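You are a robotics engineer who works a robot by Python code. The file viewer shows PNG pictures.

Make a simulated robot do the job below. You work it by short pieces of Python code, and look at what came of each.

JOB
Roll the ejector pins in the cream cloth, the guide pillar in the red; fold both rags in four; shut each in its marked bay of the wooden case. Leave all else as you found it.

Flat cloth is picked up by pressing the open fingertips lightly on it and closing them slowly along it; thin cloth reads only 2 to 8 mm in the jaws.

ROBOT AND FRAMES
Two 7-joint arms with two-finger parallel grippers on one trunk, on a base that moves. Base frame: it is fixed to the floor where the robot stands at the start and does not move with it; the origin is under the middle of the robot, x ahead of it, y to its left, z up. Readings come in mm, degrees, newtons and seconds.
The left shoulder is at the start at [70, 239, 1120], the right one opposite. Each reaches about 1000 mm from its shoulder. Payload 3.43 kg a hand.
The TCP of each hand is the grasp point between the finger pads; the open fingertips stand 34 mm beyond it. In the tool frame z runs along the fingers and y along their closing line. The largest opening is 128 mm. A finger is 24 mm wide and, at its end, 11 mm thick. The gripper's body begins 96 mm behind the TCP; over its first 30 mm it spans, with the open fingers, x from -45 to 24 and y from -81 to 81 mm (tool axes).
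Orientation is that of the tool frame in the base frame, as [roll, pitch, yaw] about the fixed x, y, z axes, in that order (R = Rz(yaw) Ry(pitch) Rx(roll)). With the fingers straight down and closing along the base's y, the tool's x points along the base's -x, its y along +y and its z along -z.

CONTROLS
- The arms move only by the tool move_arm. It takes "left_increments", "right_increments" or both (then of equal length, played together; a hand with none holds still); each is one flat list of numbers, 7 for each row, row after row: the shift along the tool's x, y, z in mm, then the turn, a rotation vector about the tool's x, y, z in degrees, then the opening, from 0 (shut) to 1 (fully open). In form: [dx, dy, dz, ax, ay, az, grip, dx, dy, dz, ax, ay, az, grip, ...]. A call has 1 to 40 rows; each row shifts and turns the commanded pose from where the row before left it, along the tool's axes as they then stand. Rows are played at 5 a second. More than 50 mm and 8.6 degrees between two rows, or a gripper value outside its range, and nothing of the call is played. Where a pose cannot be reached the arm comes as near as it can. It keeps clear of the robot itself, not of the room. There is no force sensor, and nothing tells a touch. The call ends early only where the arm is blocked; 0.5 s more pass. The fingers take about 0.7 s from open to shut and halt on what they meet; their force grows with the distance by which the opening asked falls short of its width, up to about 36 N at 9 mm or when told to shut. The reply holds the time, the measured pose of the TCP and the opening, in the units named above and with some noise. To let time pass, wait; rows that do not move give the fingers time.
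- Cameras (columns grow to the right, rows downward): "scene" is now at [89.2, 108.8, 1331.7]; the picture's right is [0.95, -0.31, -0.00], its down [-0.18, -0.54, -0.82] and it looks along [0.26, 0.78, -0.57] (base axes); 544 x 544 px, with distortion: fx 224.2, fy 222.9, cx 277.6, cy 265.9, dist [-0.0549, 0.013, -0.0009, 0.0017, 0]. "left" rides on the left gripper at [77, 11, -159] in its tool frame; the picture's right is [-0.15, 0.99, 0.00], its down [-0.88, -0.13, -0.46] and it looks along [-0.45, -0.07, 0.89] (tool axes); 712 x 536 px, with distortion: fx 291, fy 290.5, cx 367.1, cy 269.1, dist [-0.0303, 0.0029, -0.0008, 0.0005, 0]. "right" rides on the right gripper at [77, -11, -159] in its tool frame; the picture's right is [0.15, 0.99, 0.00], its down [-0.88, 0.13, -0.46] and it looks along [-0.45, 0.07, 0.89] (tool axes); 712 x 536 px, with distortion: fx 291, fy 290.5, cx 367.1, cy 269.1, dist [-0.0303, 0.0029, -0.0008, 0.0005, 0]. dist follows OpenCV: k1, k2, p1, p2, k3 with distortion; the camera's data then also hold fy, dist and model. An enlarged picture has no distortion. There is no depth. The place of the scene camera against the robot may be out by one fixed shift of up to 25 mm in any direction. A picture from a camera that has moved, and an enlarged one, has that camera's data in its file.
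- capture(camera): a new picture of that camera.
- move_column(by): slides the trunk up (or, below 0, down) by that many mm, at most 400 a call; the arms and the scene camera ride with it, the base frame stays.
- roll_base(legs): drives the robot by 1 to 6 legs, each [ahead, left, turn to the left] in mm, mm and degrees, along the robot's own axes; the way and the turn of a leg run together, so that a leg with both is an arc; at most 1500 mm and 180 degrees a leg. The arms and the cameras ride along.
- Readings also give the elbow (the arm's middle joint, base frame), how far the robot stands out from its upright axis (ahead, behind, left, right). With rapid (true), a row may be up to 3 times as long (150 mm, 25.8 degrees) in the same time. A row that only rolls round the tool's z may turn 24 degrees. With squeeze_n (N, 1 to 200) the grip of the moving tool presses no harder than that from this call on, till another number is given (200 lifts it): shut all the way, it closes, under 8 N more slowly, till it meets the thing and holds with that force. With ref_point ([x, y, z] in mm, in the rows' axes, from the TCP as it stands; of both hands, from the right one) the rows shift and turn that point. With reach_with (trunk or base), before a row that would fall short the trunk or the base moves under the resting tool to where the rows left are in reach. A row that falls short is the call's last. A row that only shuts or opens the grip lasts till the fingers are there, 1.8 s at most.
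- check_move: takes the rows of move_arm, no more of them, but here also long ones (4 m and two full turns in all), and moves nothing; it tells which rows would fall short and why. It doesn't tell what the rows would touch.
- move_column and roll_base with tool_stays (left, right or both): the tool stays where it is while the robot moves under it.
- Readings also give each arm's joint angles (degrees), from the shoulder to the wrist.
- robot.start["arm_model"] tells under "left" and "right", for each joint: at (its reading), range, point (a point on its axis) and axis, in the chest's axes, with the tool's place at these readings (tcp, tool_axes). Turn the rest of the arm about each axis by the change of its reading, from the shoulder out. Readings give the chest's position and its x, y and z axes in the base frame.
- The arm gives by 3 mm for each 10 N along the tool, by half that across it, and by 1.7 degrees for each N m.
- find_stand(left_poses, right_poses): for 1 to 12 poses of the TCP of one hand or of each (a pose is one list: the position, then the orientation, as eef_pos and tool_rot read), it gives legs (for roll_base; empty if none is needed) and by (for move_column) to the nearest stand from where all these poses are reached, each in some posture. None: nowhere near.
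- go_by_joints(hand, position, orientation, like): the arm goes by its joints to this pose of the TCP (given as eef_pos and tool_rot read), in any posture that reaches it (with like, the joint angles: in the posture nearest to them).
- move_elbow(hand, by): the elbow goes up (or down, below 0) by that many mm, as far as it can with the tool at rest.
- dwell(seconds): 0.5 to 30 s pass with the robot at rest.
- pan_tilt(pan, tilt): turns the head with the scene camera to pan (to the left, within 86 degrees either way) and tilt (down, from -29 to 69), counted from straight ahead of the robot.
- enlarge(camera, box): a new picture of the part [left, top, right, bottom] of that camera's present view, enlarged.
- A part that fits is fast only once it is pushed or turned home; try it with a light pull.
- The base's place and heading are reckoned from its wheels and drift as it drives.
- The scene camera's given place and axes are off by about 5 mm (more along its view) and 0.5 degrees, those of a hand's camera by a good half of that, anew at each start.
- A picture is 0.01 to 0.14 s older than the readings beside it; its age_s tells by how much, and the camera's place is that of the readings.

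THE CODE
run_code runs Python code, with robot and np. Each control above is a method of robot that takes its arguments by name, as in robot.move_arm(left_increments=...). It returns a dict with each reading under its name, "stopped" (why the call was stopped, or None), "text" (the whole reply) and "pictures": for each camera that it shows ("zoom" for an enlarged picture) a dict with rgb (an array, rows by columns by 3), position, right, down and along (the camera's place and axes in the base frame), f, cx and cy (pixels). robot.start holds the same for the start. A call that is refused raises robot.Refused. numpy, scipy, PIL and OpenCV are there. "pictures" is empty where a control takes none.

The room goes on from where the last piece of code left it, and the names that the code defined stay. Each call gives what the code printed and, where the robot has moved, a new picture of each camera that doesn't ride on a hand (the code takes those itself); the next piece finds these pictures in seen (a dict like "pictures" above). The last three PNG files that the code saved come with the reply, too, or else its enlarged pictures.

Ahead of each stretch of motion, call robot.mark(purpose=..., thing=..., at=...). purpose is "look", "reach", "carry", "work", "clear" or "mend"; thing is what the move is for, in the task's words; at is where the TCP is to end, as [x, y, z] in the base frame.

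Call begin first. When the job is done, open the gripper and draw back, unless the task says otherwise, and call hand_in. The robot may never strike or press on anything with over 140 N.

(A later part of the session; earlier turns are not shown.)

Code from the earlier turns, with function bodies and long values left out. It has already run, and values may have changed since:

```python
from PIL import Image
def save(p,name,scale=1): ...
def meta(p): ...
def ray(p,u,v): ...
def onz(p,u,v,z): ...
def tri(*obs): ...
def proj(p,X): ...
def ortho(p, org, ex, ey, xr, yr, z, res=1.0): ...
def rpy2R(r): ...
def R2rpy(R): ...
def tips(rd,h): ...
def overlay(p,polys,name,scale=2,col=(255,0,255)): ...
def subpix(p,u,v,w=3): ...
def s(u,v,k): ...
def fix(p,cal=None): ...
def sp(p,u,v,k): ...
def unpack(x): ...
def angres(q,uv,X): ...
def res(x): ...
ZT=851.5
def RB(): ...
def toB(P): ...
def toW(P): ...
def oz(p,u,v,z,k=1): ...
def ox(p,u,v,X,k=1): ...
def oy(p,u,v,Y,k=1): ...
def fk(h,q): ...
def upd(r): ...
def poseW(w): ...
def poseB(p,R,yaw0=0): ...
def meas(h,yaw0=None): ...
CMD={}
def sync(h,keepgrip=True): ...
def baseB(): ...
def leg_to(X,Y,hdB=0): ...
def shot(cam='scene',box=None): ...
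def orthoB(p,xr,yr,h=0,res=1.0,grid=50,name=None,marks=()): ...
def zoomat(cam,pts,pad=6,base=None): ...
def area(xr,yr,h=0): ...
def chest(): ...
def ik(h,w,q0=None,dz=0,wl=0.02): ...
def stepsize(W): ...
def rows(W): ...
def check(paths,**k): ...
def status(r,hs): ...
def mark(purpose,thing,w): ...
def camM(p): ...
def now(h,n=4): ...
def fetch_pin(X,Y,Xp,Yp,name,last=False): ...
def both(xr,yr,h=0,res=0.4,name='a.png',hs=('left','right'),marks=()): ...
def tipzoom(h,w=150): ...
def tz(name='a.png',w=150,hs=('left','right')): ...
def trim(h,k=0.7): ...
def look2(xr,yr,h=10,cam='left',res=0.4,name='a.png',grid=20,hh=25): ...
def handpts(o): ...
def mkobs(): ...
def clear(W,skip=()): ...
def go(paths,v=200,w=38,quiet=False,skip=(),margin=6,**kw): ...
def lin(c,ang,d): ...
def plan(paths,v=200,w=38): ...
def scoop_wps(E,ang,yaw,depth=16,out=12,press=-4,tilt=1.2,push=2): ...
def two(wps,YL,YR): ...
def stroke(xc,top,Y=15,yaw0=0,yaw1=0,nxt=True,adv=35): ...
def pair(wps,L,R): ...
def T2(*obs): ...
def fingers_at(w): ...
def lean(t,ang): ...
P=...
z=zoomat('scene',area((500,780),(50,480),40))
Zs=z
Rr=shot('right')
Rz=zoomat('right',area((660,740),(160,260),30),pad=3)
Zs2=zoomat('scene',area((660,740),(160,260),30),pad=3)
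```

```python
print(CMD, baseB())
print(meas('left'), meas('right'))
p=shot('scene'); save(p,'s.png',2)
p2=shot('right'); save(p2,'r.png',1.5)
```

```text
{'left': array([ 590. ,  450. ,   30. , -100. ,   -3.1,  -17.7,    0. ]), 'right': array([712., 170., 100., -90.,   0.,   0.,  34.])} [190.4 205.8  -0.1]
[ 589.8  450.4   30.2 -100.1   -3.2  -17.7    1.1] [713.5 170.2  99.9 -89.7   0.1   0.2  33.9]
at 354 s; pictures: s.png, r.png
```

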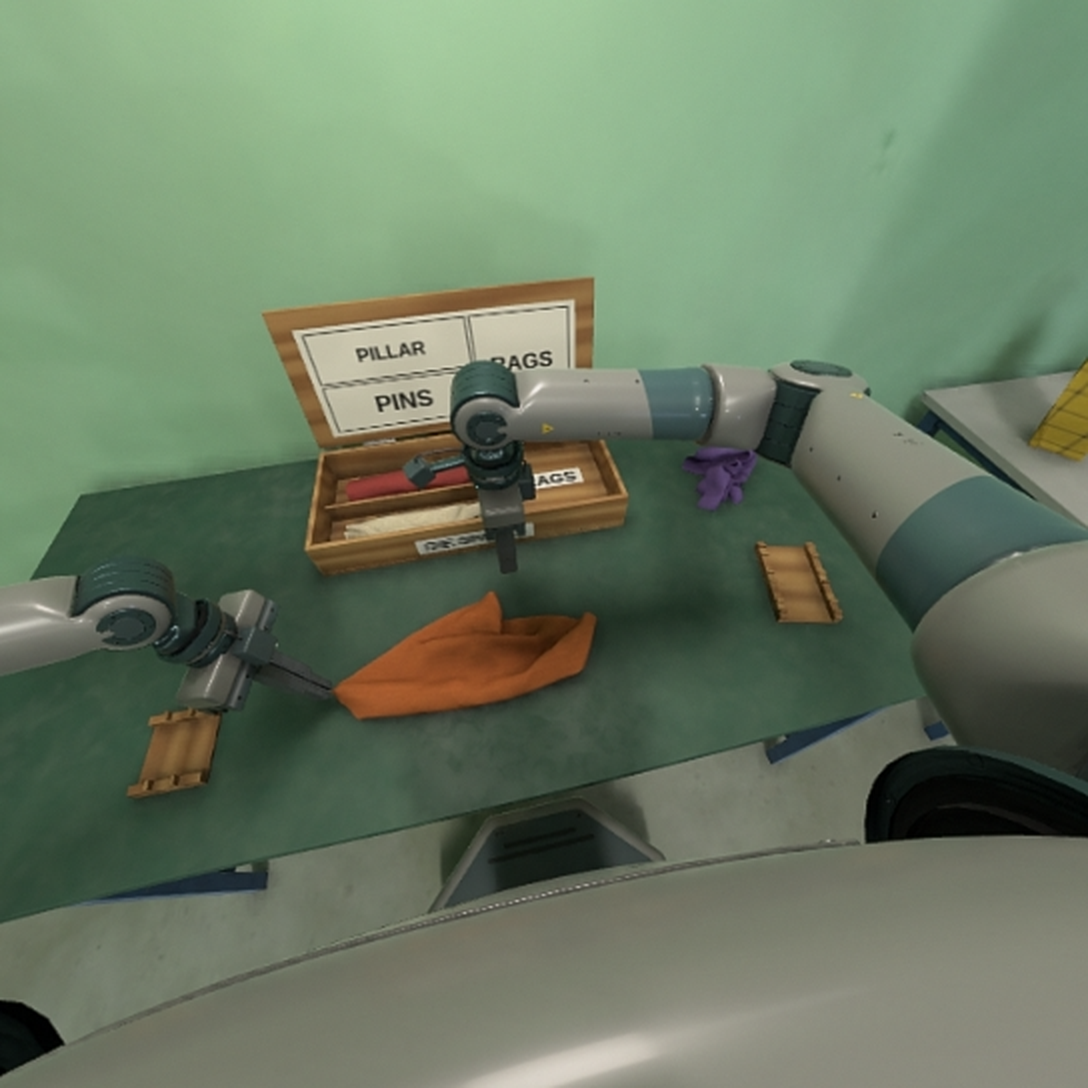

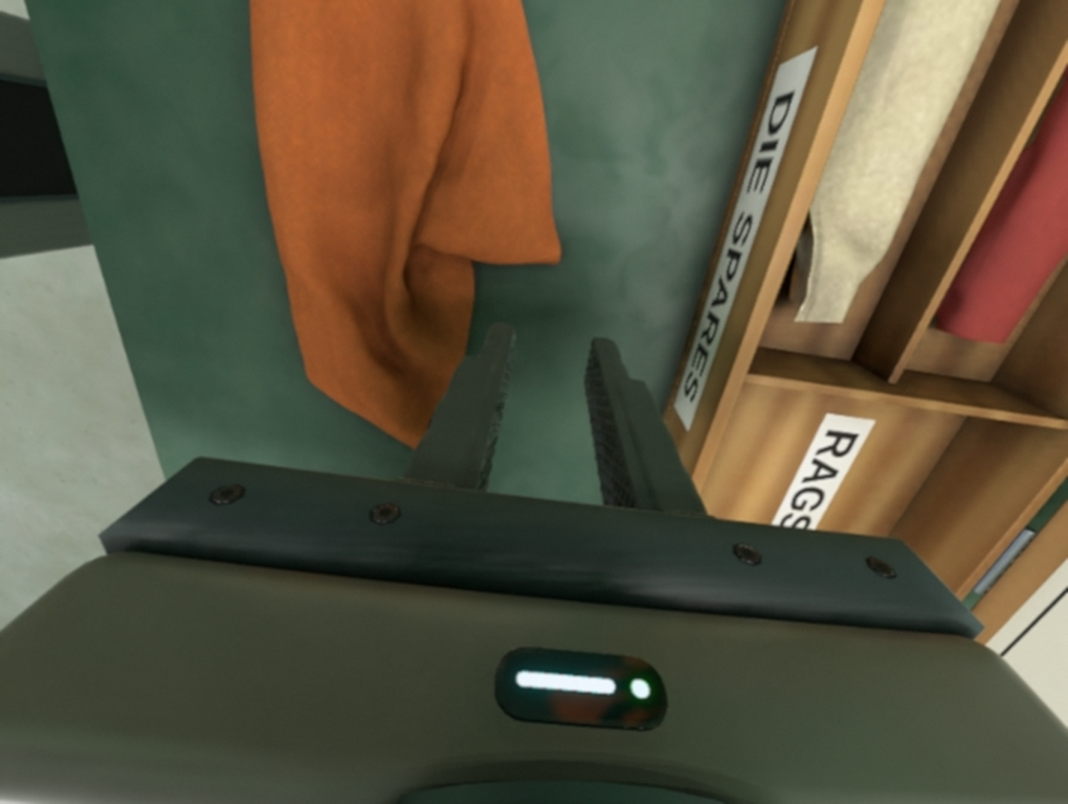

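```python
d,s_=scoop_wps((712.5,213),15,-75,depth=18)
mark('reach','second corner of the orange rag',d[-1])
trim('right')
r=go({'right':[(d[0][0],d[0][1],40,-75,d[0][4],d[0][5],30,150)]+d+s_+[(s_[-1][0],s_[-1][1],22,-76,0,0,0,60)]})
print(meas('right'),meas('left'))
tz('a.png',120)
```

```text
t 358.5 19 rows
right at [698.1 209.8  23.8 -75.9  -0.3  -0.1   0.1] err [ 0.1  0.7  1.8  0.1 -0.3 -0.1] q [  67   16  -90  103 -113   89  -17]
[698.1 209.8  23.8 -75.9  -0.3  -0.1   0.1] [ 589.5  450.7   30.3 -100.1   -3.2  -17.7    1.1]
at 359 s; pictures: scene, a.png
```

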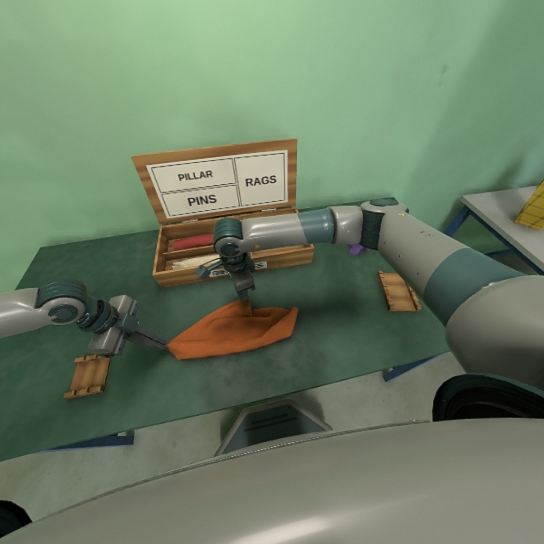

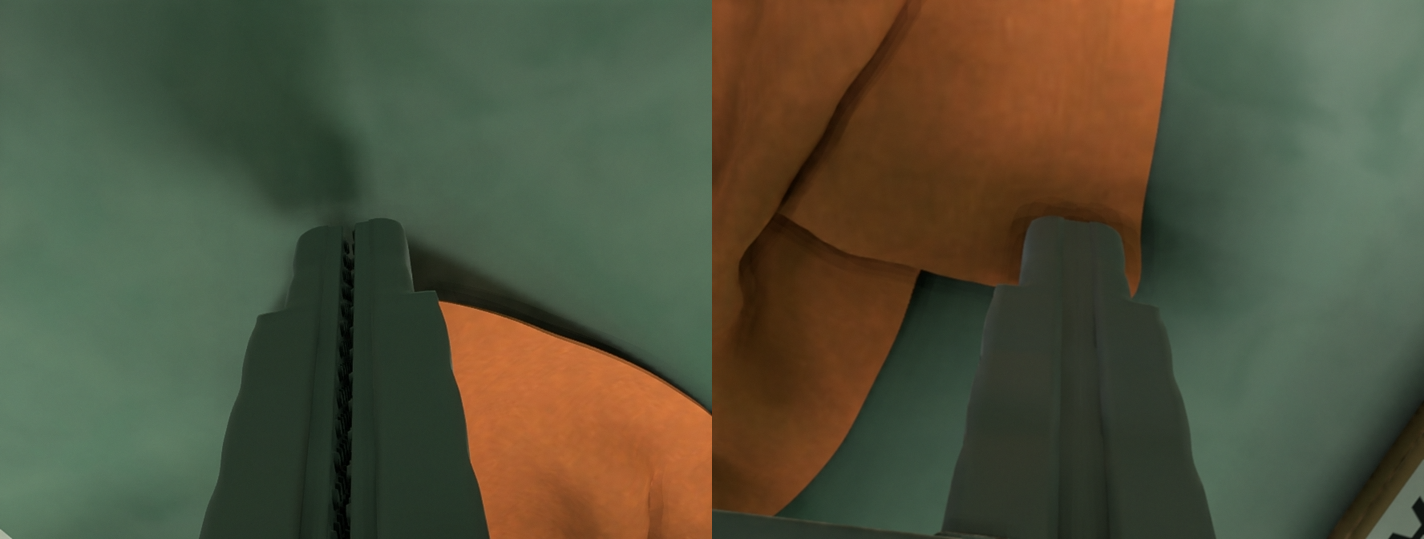

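```python
Z=zoomat('scene',area((640,760),(150,280),25));C=shot('right')
Image.fromarray(np.hstack([np.array(orthoB(p,(630,760),(140,300),3,0.22,grid=10)) for p in (C,Z)])).save('a.png')
save(Z,'b.png',1.5)
for _ in range(3):
    print(meas('right'))
```

```text
[698.1 209.8  23.8 -75.9  -0.3  -0.1   0.1]
[698.1 209.8  23.8 -75.9  -0.3  -0.1   0.1]
[698.1 209.8  23.8 -75.9  -0.3  -0.1   0.1]
at 359 s; pictures: a.png, b.png
```

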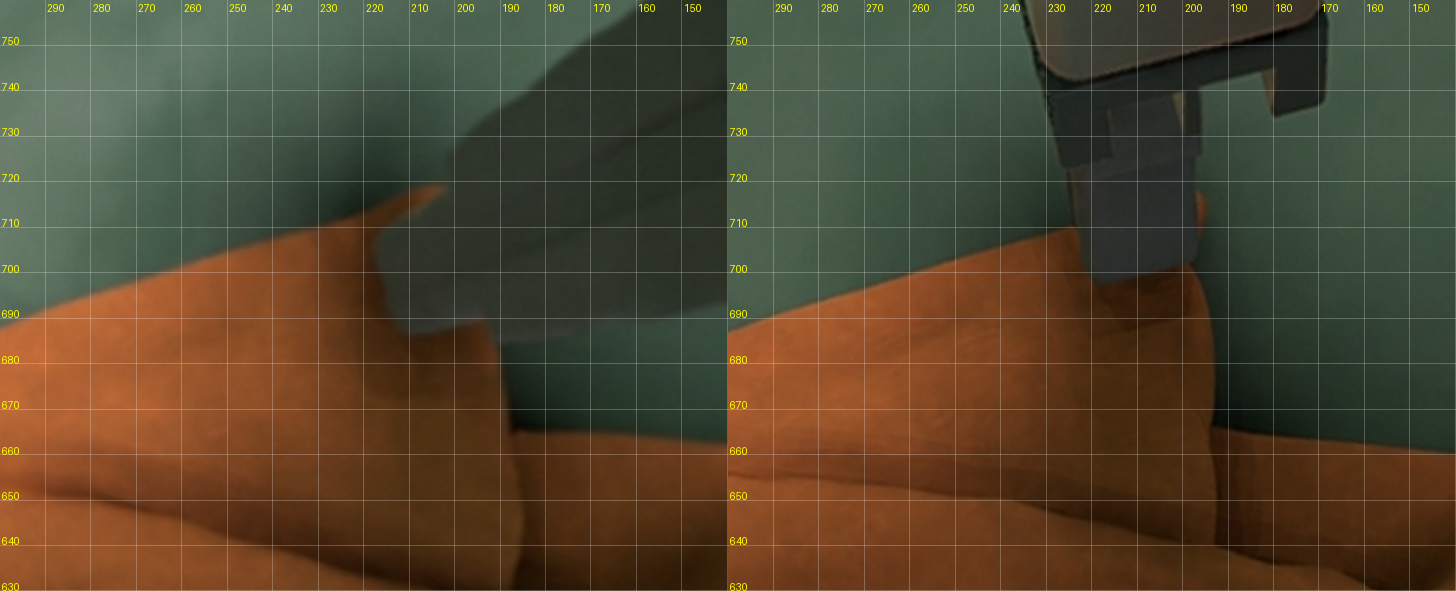

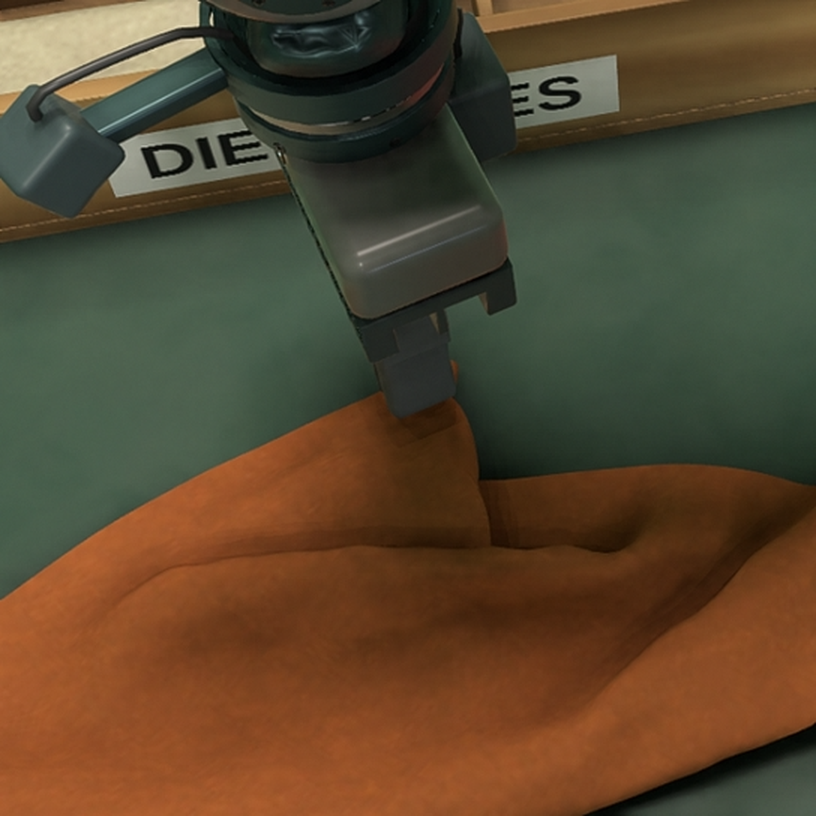

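```python
d,s_=scoop_wps((711,216),16,-75,depth=20,out=11,press=-5,tilt=2.0)
mark('mend','second corner of the orange rag',d[-1])
trim('right')
r=go({'right':[(d[0][0],d[0][1],18,-75,d[0][4],d[0][5],31,-0.6),d[0],d[1]]})
A=tipzoom('right',100);Z=zoomat('scene',area((670,740),(180,250),25))
save(A,'a.png',1.3);save(Z,'b.png',1.5)
```

```text
t 360.1 7 rows
right at [706.4 214.2   0.1 -74.8  -2.4  -0.8  31.1] err [-0.3 -0.5  5.1  0.2 -0.5 -0.2] q [  66   14  -90   96 -112   87  -22]
at 360 s; pictures: scene, a.png, b.png
```

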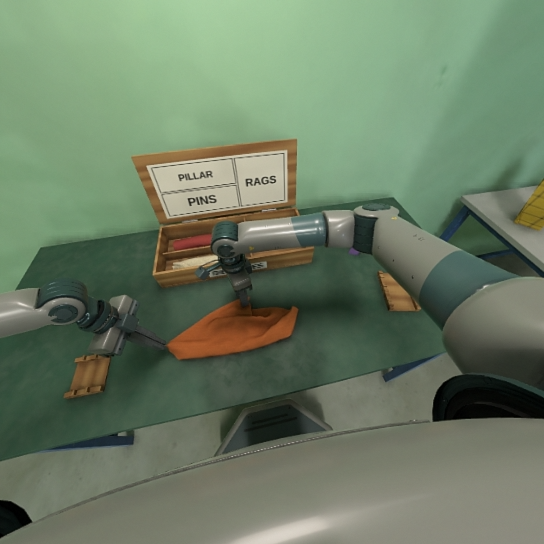

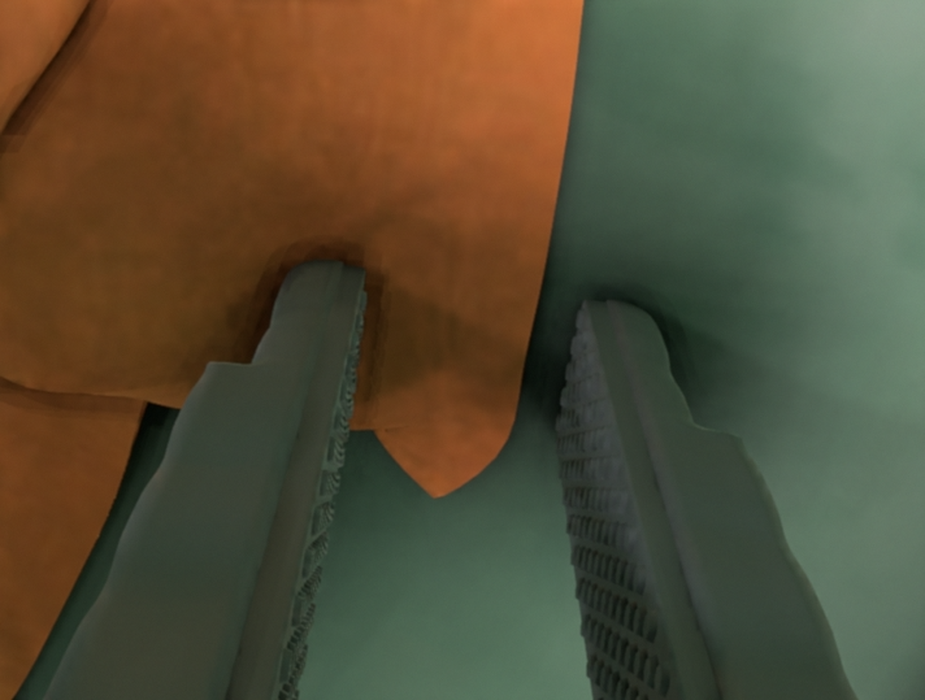

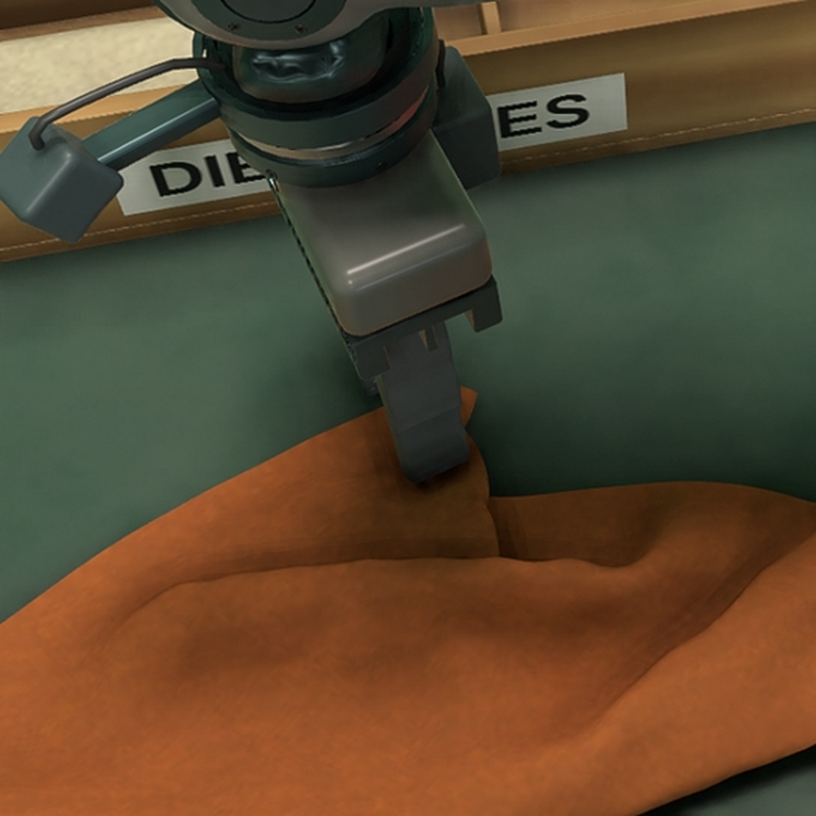

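```python
r=go({'right':s_+[(s_[-1][0],s_[-1][1],22,-76,0,0,0,60)]})
print(meas('right'),meas('left'))
tz('a.png',120)
```

```text
t 363.1 12 rows
right at [694.5 209.6  21.3 -75.8  -0.2  -0.4   2.7] err [-0.1 -1.7 -0.7  0.2 -0.2 -0.4] q [  67   16  -90  103 -113   89  -17]
[694.5 209.6  21.3 -75.8  -0.2  -0.4   2.7] [ 589.2  451.    30.8 -100.2   -3.3  -17.7    1.1]
at 363 s; pictures: scene, a.png
```

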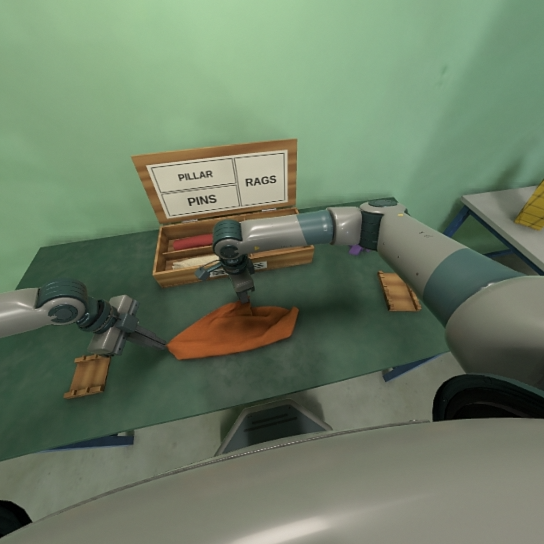

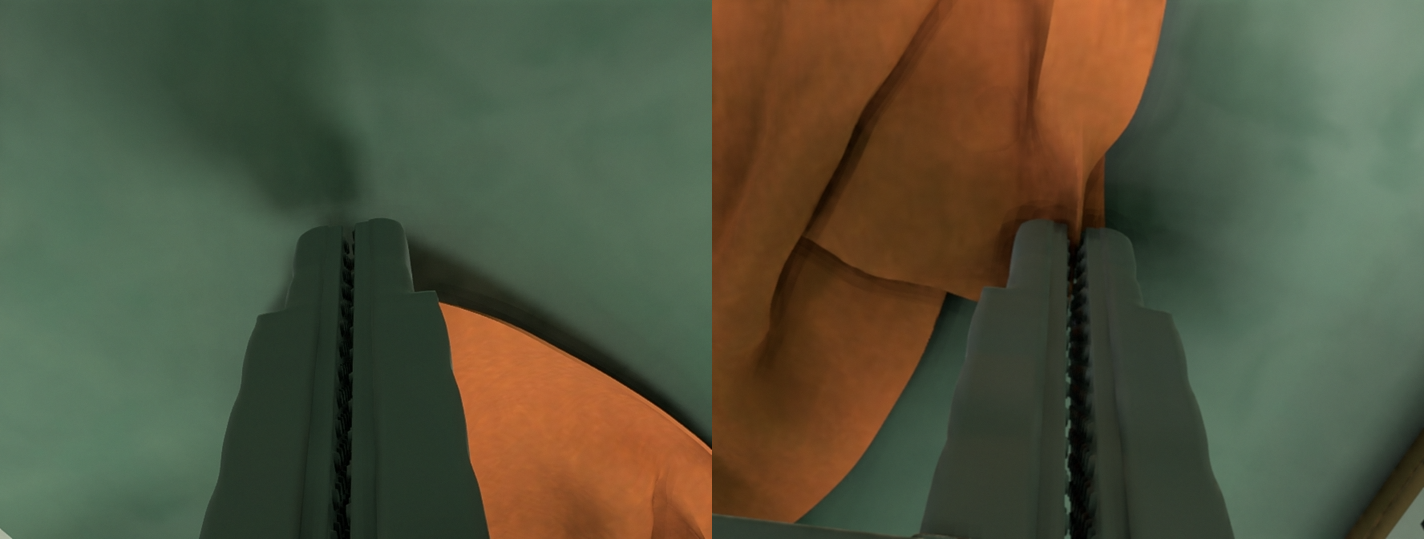

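```python
P={'left':[(600,440,90,-95,0,-15,0,150),(620,400,240,-90,10,-12,0,200),(630,385,350,-90,20,-12,0,200)],
   'right':[(675,193,90,-82,0,0,0,150),(635,143,240,-90,10,3,0,200),(630,127,350,-90,20,3,0,200)]}
print(check(P)['text'][:1500])
```

```text
9 rows: left hand would fall short: row 7, 8 (row 7: joint 4 at its end (1 is at the shoulder); short by 34.0 mm and 3.0 degrees; the last pose is in reach with the trunk moved by -50.0 mm; with reach_with the robot looks for a place from which the rows are in reach)
left hand would fall short: row 7, 8 (row 7: joint 4 at its end (1 is at the shoulder); short by 34.0 mm and 3.0 degrees; the last pose is in reach with the trunk moved by -50.0 mm; with reach_with the robot looks for a place from which the rows are in reach)
at 363 s; pictures: scene
```

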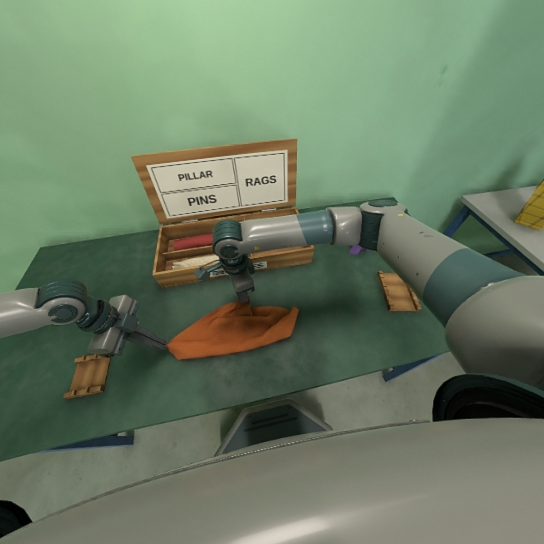

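```python
P={'left':[(615,440,90,-95,0,-15,0,150),(670,390,240,-90,8,-12,0,200),(700,365,350,-90,14,-12,0,200)],
   'right':[(685,192,90,-82,0,0,0,150),(685,133,240,-90,8,3,0,200),(700,107,350,-90,14,3,0,200)]}
print(check(P)['text'][:1500])
```

```text
9 rows: every row is in reach
every row is in reach
at 363 s; pictures: scene
```

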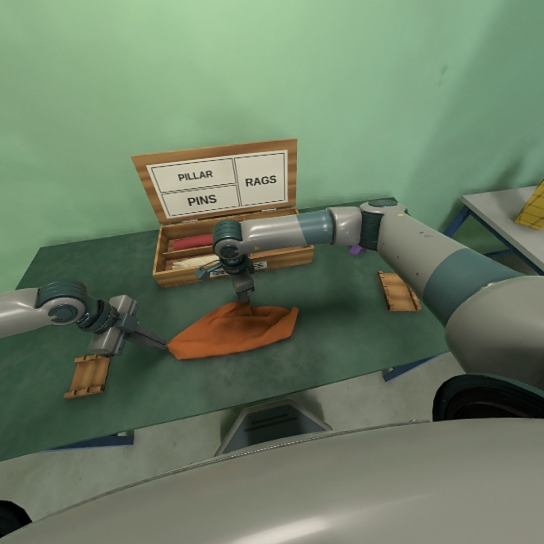

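```python
mark('work','orange rag: lift by two corners to open it',P['left'][-1])
r=go(P)
print(meas('right'),meas('left'))
p=shot('scene');save(p,'s.png',2)
Z=zoomat('scene',[[700,60,0],[700,420,0],[700,60,380],[700,420,380]]);save(Z,'b.png',1.5)
tz('a.png',200)
```

```text
t 366.1 9 rows
left at [700.6 366.7 348.9 -89.9  14.  -12.    1.1] err [ 0.6  1.7 -1.1  0.1  0.   0. ] q [106  50 -86 130  96 -82  -8]
right at [701.  107.5 349.3 -89.8  14.    2.9   2.7] err [ 1.   0.5 -0.7  0.2 -0.  -0.1] q [ 98  32 -75 126 -88  99   4]
[701.  107.5 349.3 -89.8  14.    2.9   2.7] [700.6 366.7 348.9 -89.9  14.  -12.    1.1]
at 369 s; pictures: scene, s.png, b.png, a.png
```

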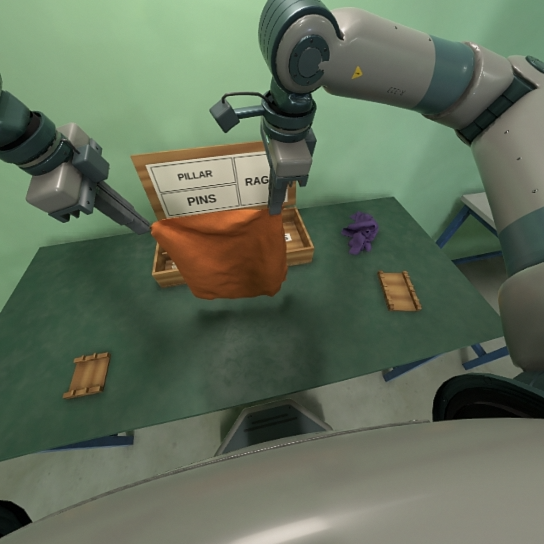

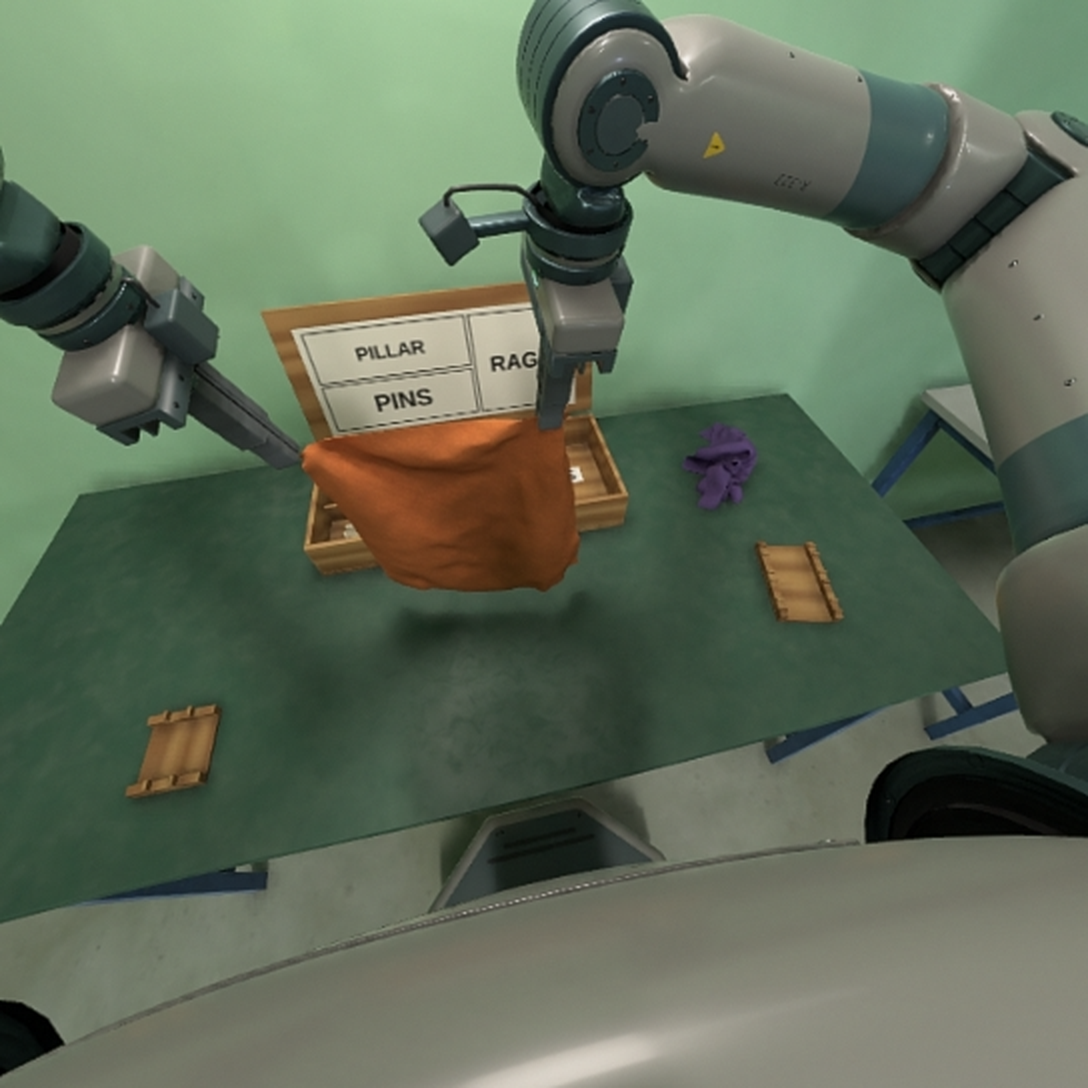

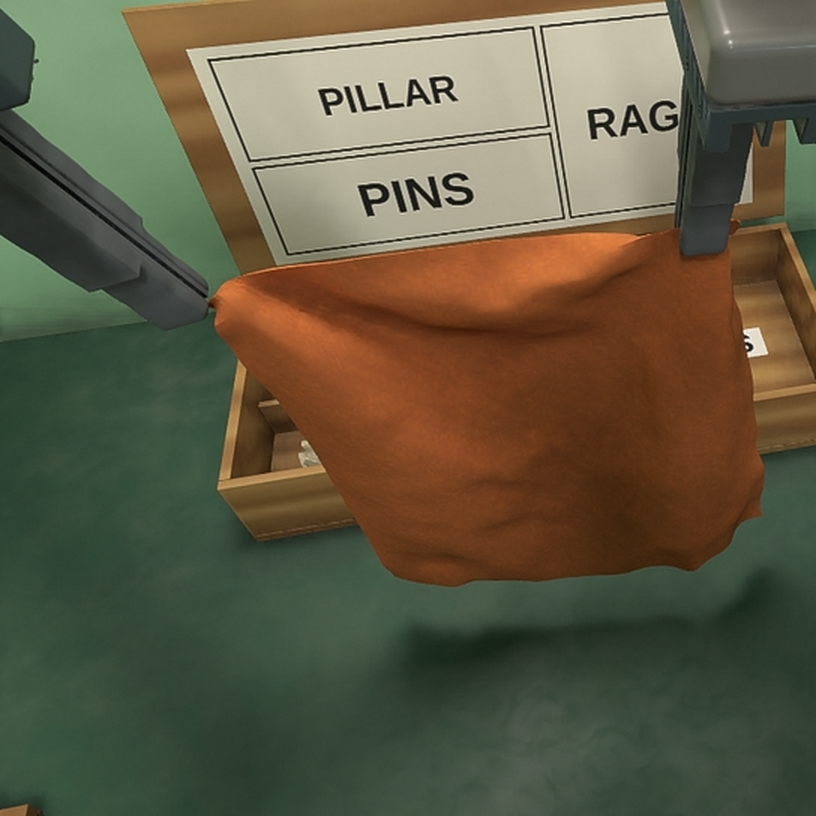

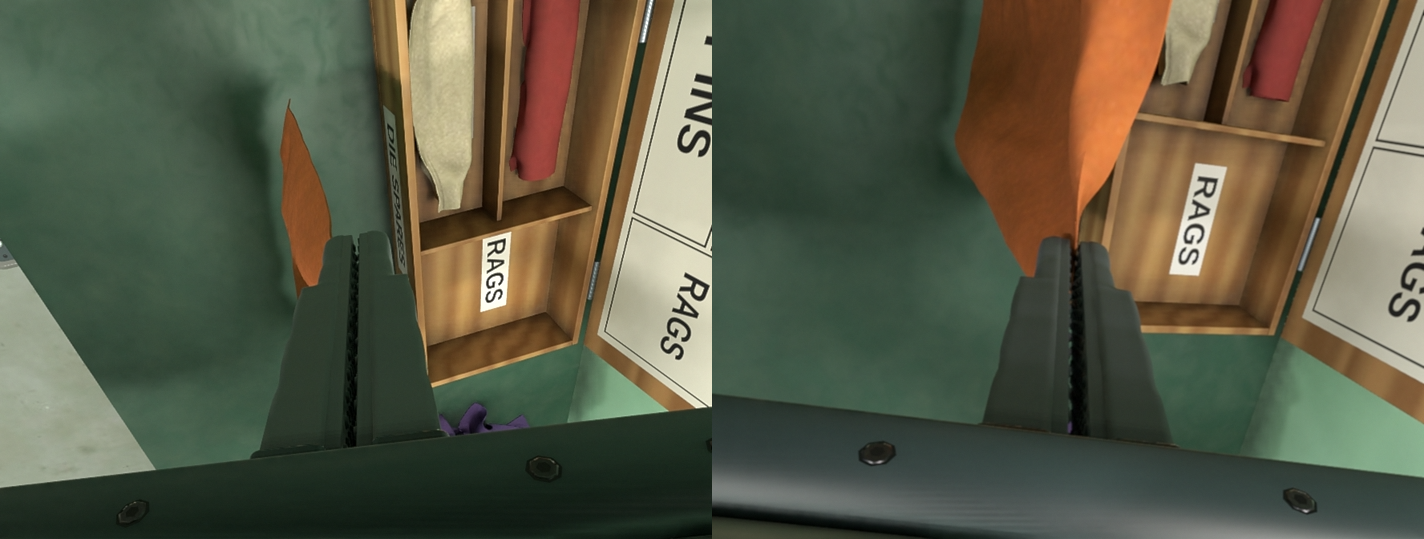

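```python
L=tipzoom('left',200);Rr=shot('right');Lf=shot('left')
print(T2((Z,395,577,1.5),(L,290,100,1)))
for uv in [(395,577),(455,586),(560,580),(690,571),(761,516),(215,320),(212,302),(738,222),(620,232),(420,250)]:
    print(uv,np.round(ox(Z,*uv,700,1.5),0))
save(Rr,'r.png',1.5);save(Lf,'l.png',1.5)
```

```text
(array([716. , 349.2,  52.4]), [2.1, 2.1])
(395, 577) [700. 344. 926.]
(455, 586) [700. 306. 898.]
(560, 580) [700. 227. 878.]
(690, 571) [700. 120. 853.]
(761, 516) [700.  61. 918.]
(215, 320) [ 700.  359. 1191.]
(212, 302) [ 700.  356. 1202.]
(738, 222) [ 700.   87. 1208.]
(620, 232) [ 700.  150. 1211.]
(420, 250) [ 700.  251. 1217.]
at 370 s; pictures: r.png, l.png
```

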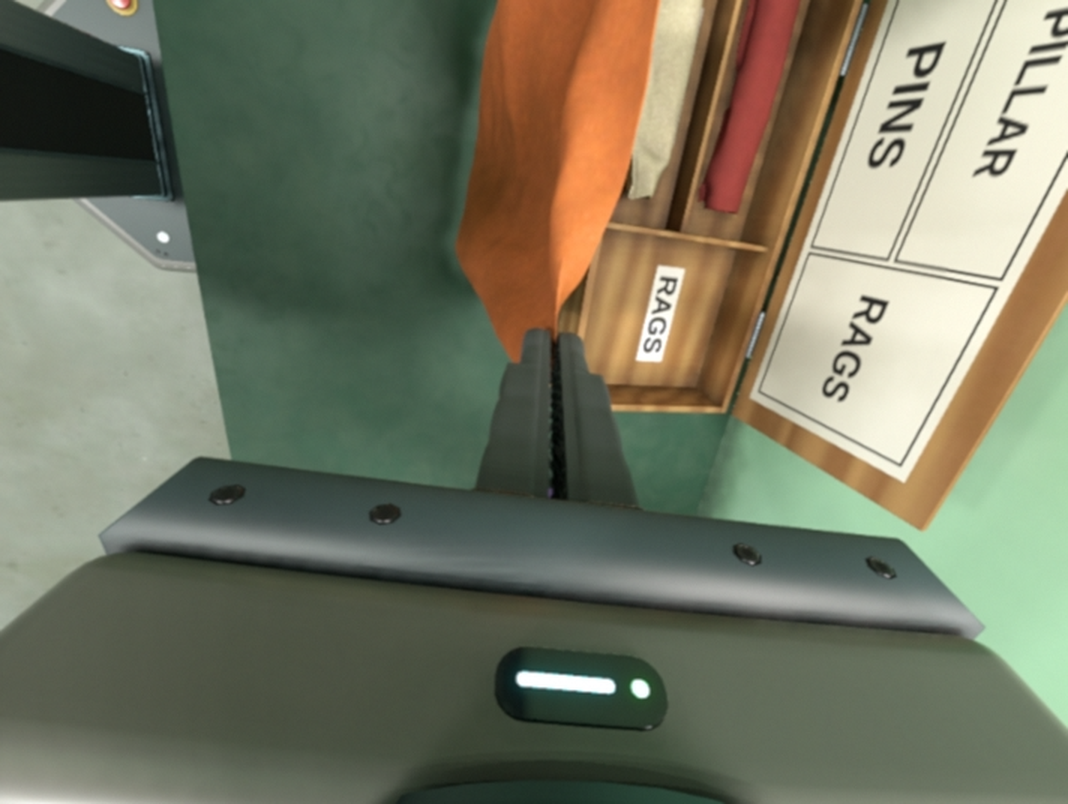

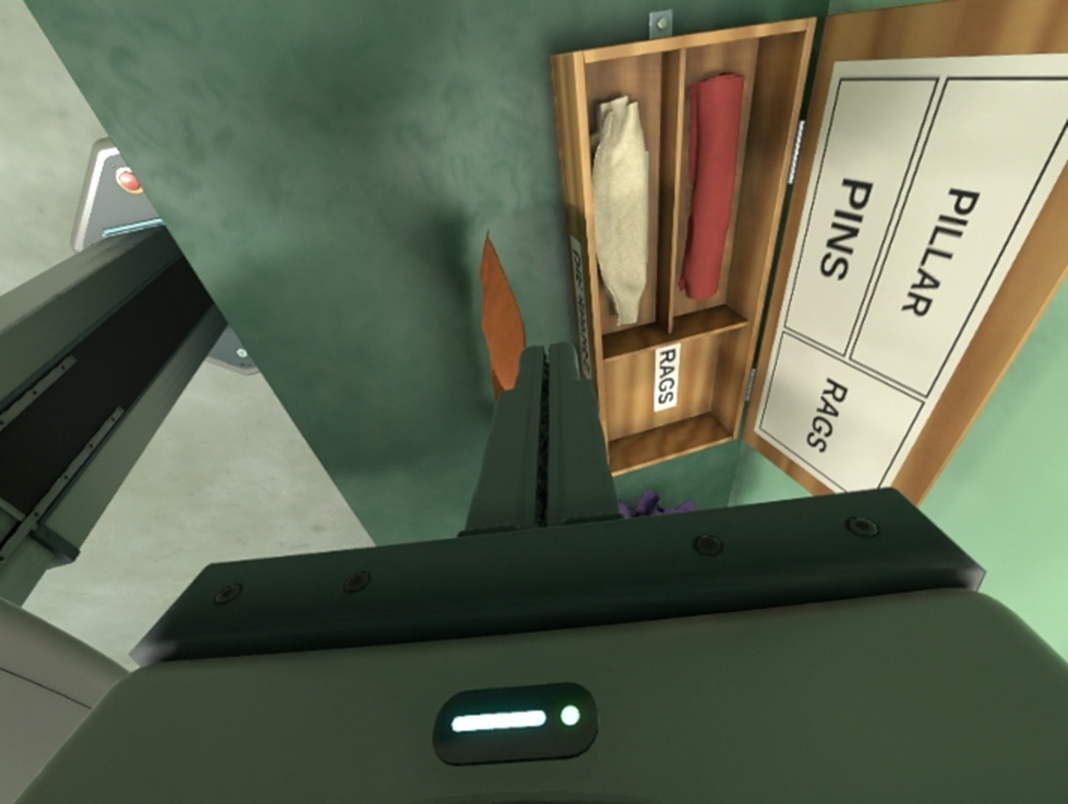

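```python
wp=[(700,318,9,130),(672,282,3,130),(625,240,-5,140),(580,198,-12,140),(545,162,-17,120)]
P={'left':[(w[0],y,w[1],-90,w[2],-12,0,w[3]) for w,y in zip(wp,(369,371,372,372,372))],
   'right':[(w[0],y,w[1],-90,w[2],3,0,w[3]) for w,y in zip(wp,(103,101,100,100,100))]}
c=check(P)['text'];print(c[:600])
if 'every row' in c:
    mark('work','orange rag: lay its lower half flat',P['left'][-1])
    r=go(P)
    Z=zoomat('scene',[[520,40,0],[520,420,0],[760,40,0],[760,420,0],[545,420,200],[545,40,200]]);save(Z,'b.png',1.5)
    Lf=shot('left');Rr=shot('right')
    Image.fromarray(np.vstack([np.array(orthoB(p,(520,760),(10,430),1,0.5,grid=20)) for p in (Lf,Rr,Z)])).save('a.png')
```

```text
9 rows: every row is in reach
every row is in reach
t 372.7 9 rows
left at [543.5 372.1 163.3 -90.  -17.  -12.1   1.1] err [-1.5  0.1  1.3 -0.   0.  -0.1] q [ 86  52 -98 135 100 -74 -10]
right at [545.2 101.1 160.1 -90.  -16.8   3.2   2.6] err [ 0.2  1.1 -1.9 -0.   0.2  0.2] q [ 76  34 -84 131 -84  91   7]
at 373 s; pictures: scene, b.png, a.png
```

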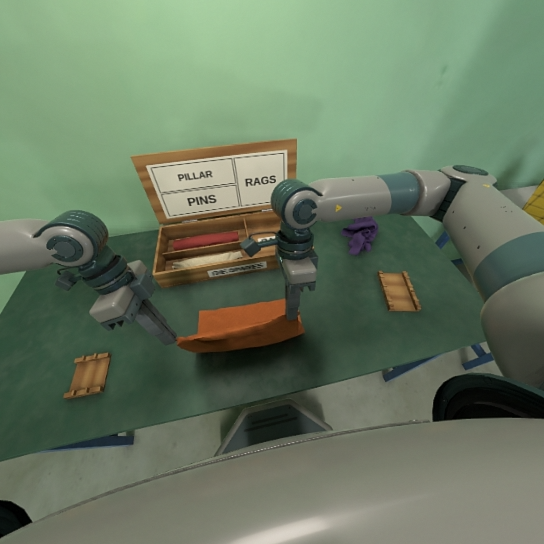

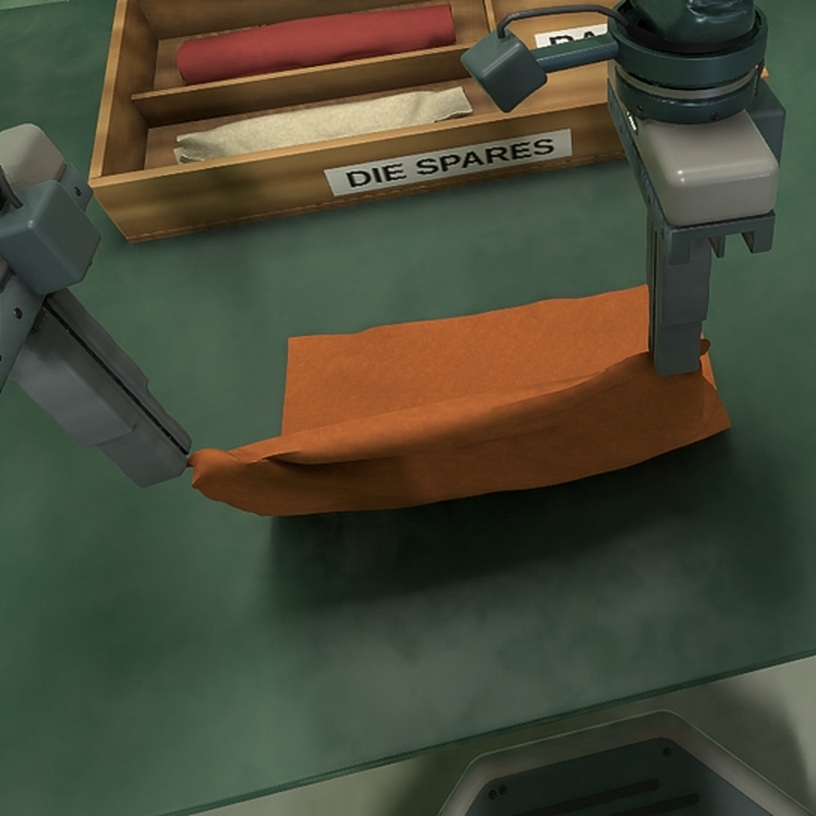

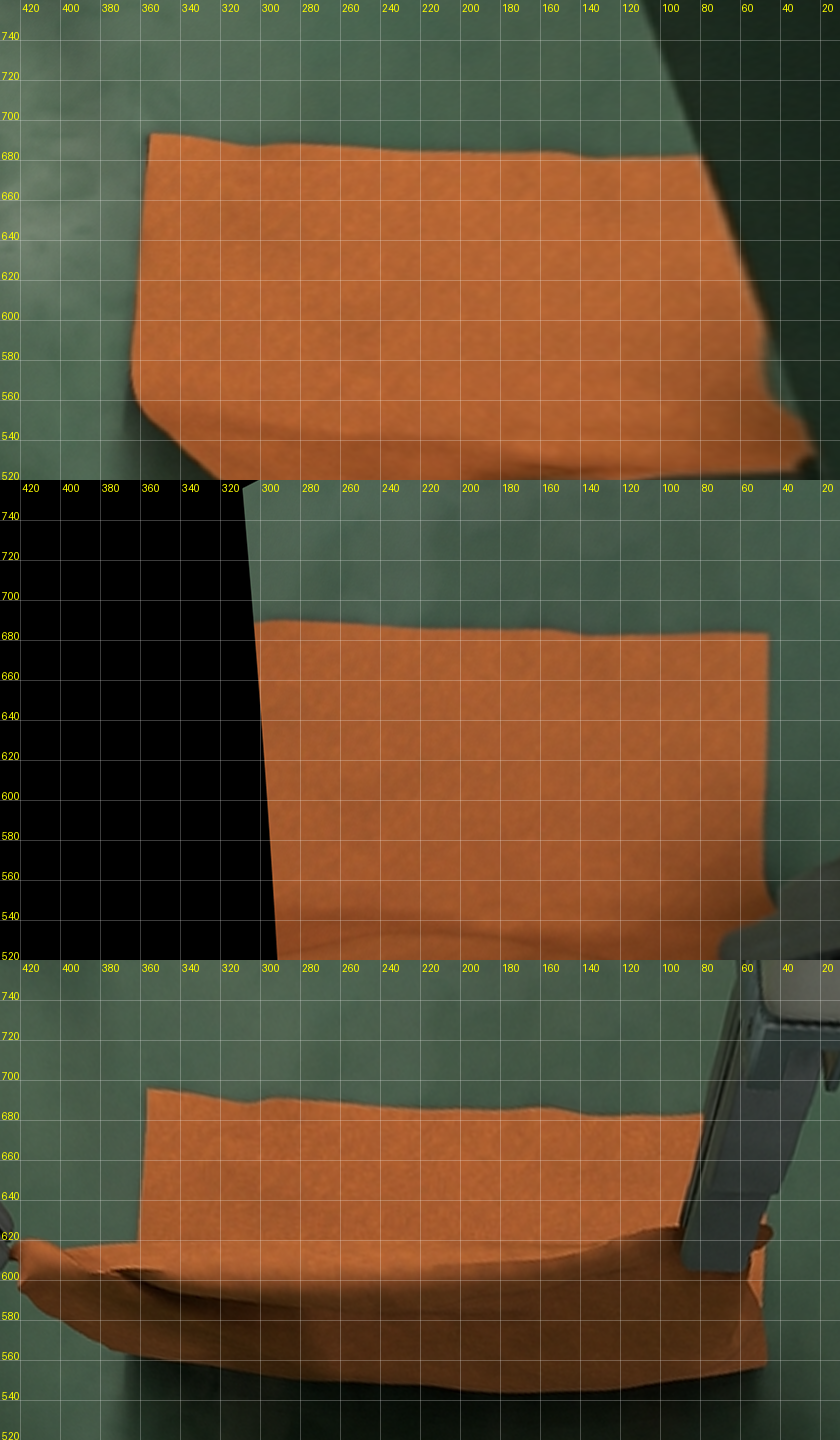

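```python
A=zoomat('scene',[[545,390,175],[545,270,140]]);B=zoomat('scene',[[545,170,175],[545,60,140]])
Image.fromarray(np.hstack([A['rgb'],B['rgb']])).save('a.png')
save(Rr,'r.png',1.5);save(Lf,'l.png',1.5)
```

```text
at 373 s; pictures: a.png, r.png, l.png
```

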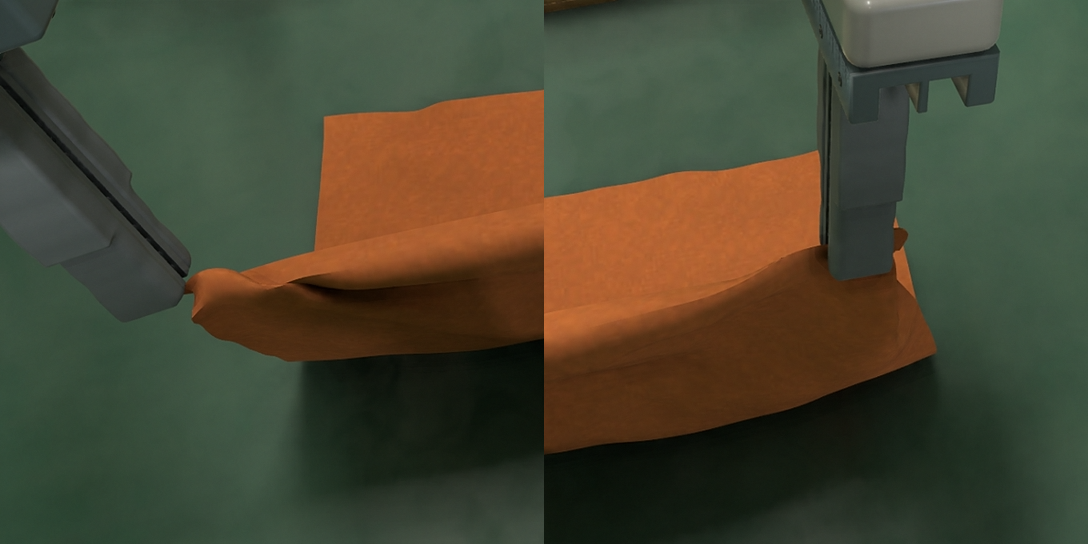

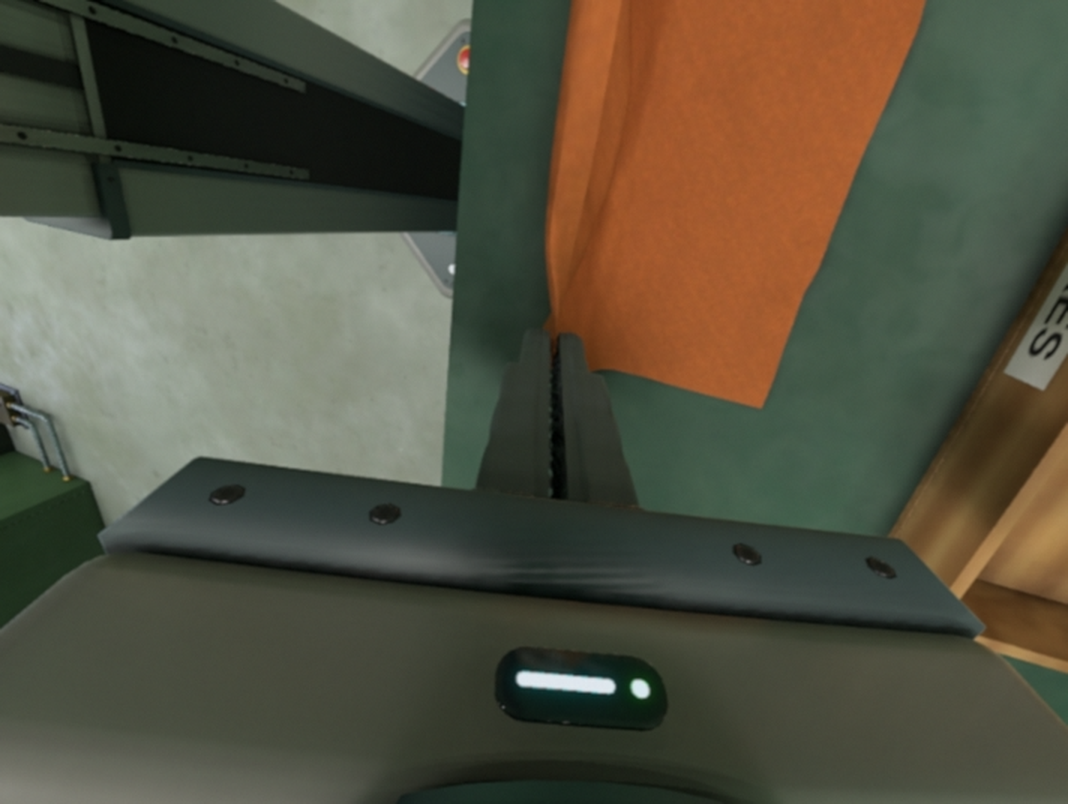

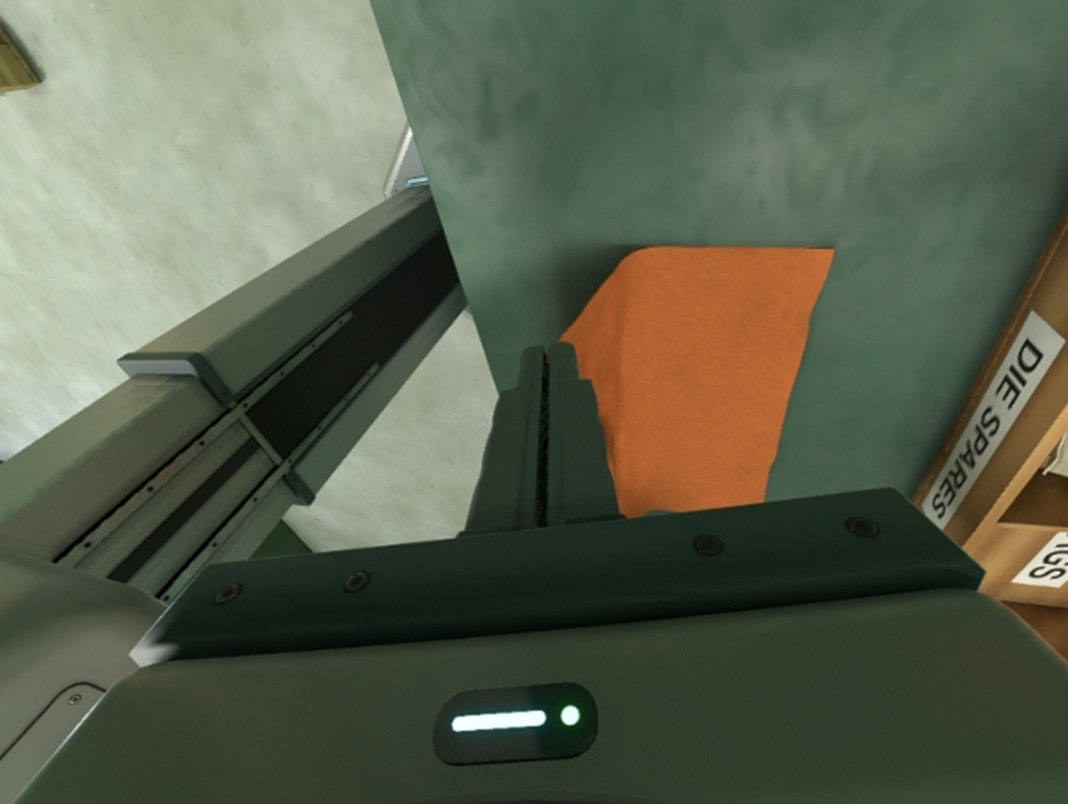

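```python
P={'left':[(595,370,135,-90,-22,-12,0,140),(650,367,92,-89,-26,-12,0,140),(690,365,48,-88,-28,-12,0,110)],
   'right':[(592,93,135,-90,-22,3,0,140),(644,85,92,-89,-26,3,0,140),(680,80,48,-88,-28,3,0,110)]}
c=check(P)['text'];print(c[:600])
if 'every row' in c:
    mark('work','orange rag: first fold',P['left'][-1])
    r=go(P)
    Z=zoomat('scene',[[520,30,0],[520,400,0],[740,30,0],[740,400,0]]);save(Z,'b.png',1.5)
    Lf=shot('left');Rr=shot('right')
    save(Rr,'r.png',1.5);save(Lf,'l.png',1.5)
```

```text
8 rows: every row is in reach
every row is in reach
t 375.0 8 rows
left at [687.5 364.9  50.2 -88.  -28.1 -12.    1.1] err [-2.5 -0.1  2.2 -0.  -0.1 -0. ] q [ 76  37 -99  92 108 -80 -37]
right at [679.6  80.1  47.6 -88.  -28.    3.    2.6] err [-0.4  0.1 -0.4  0.   0.  -0. ] q [ 69  29 -87  92 -83  93 -30]
at 375 s; pictures: scene, b.png, r.png, l.png
```

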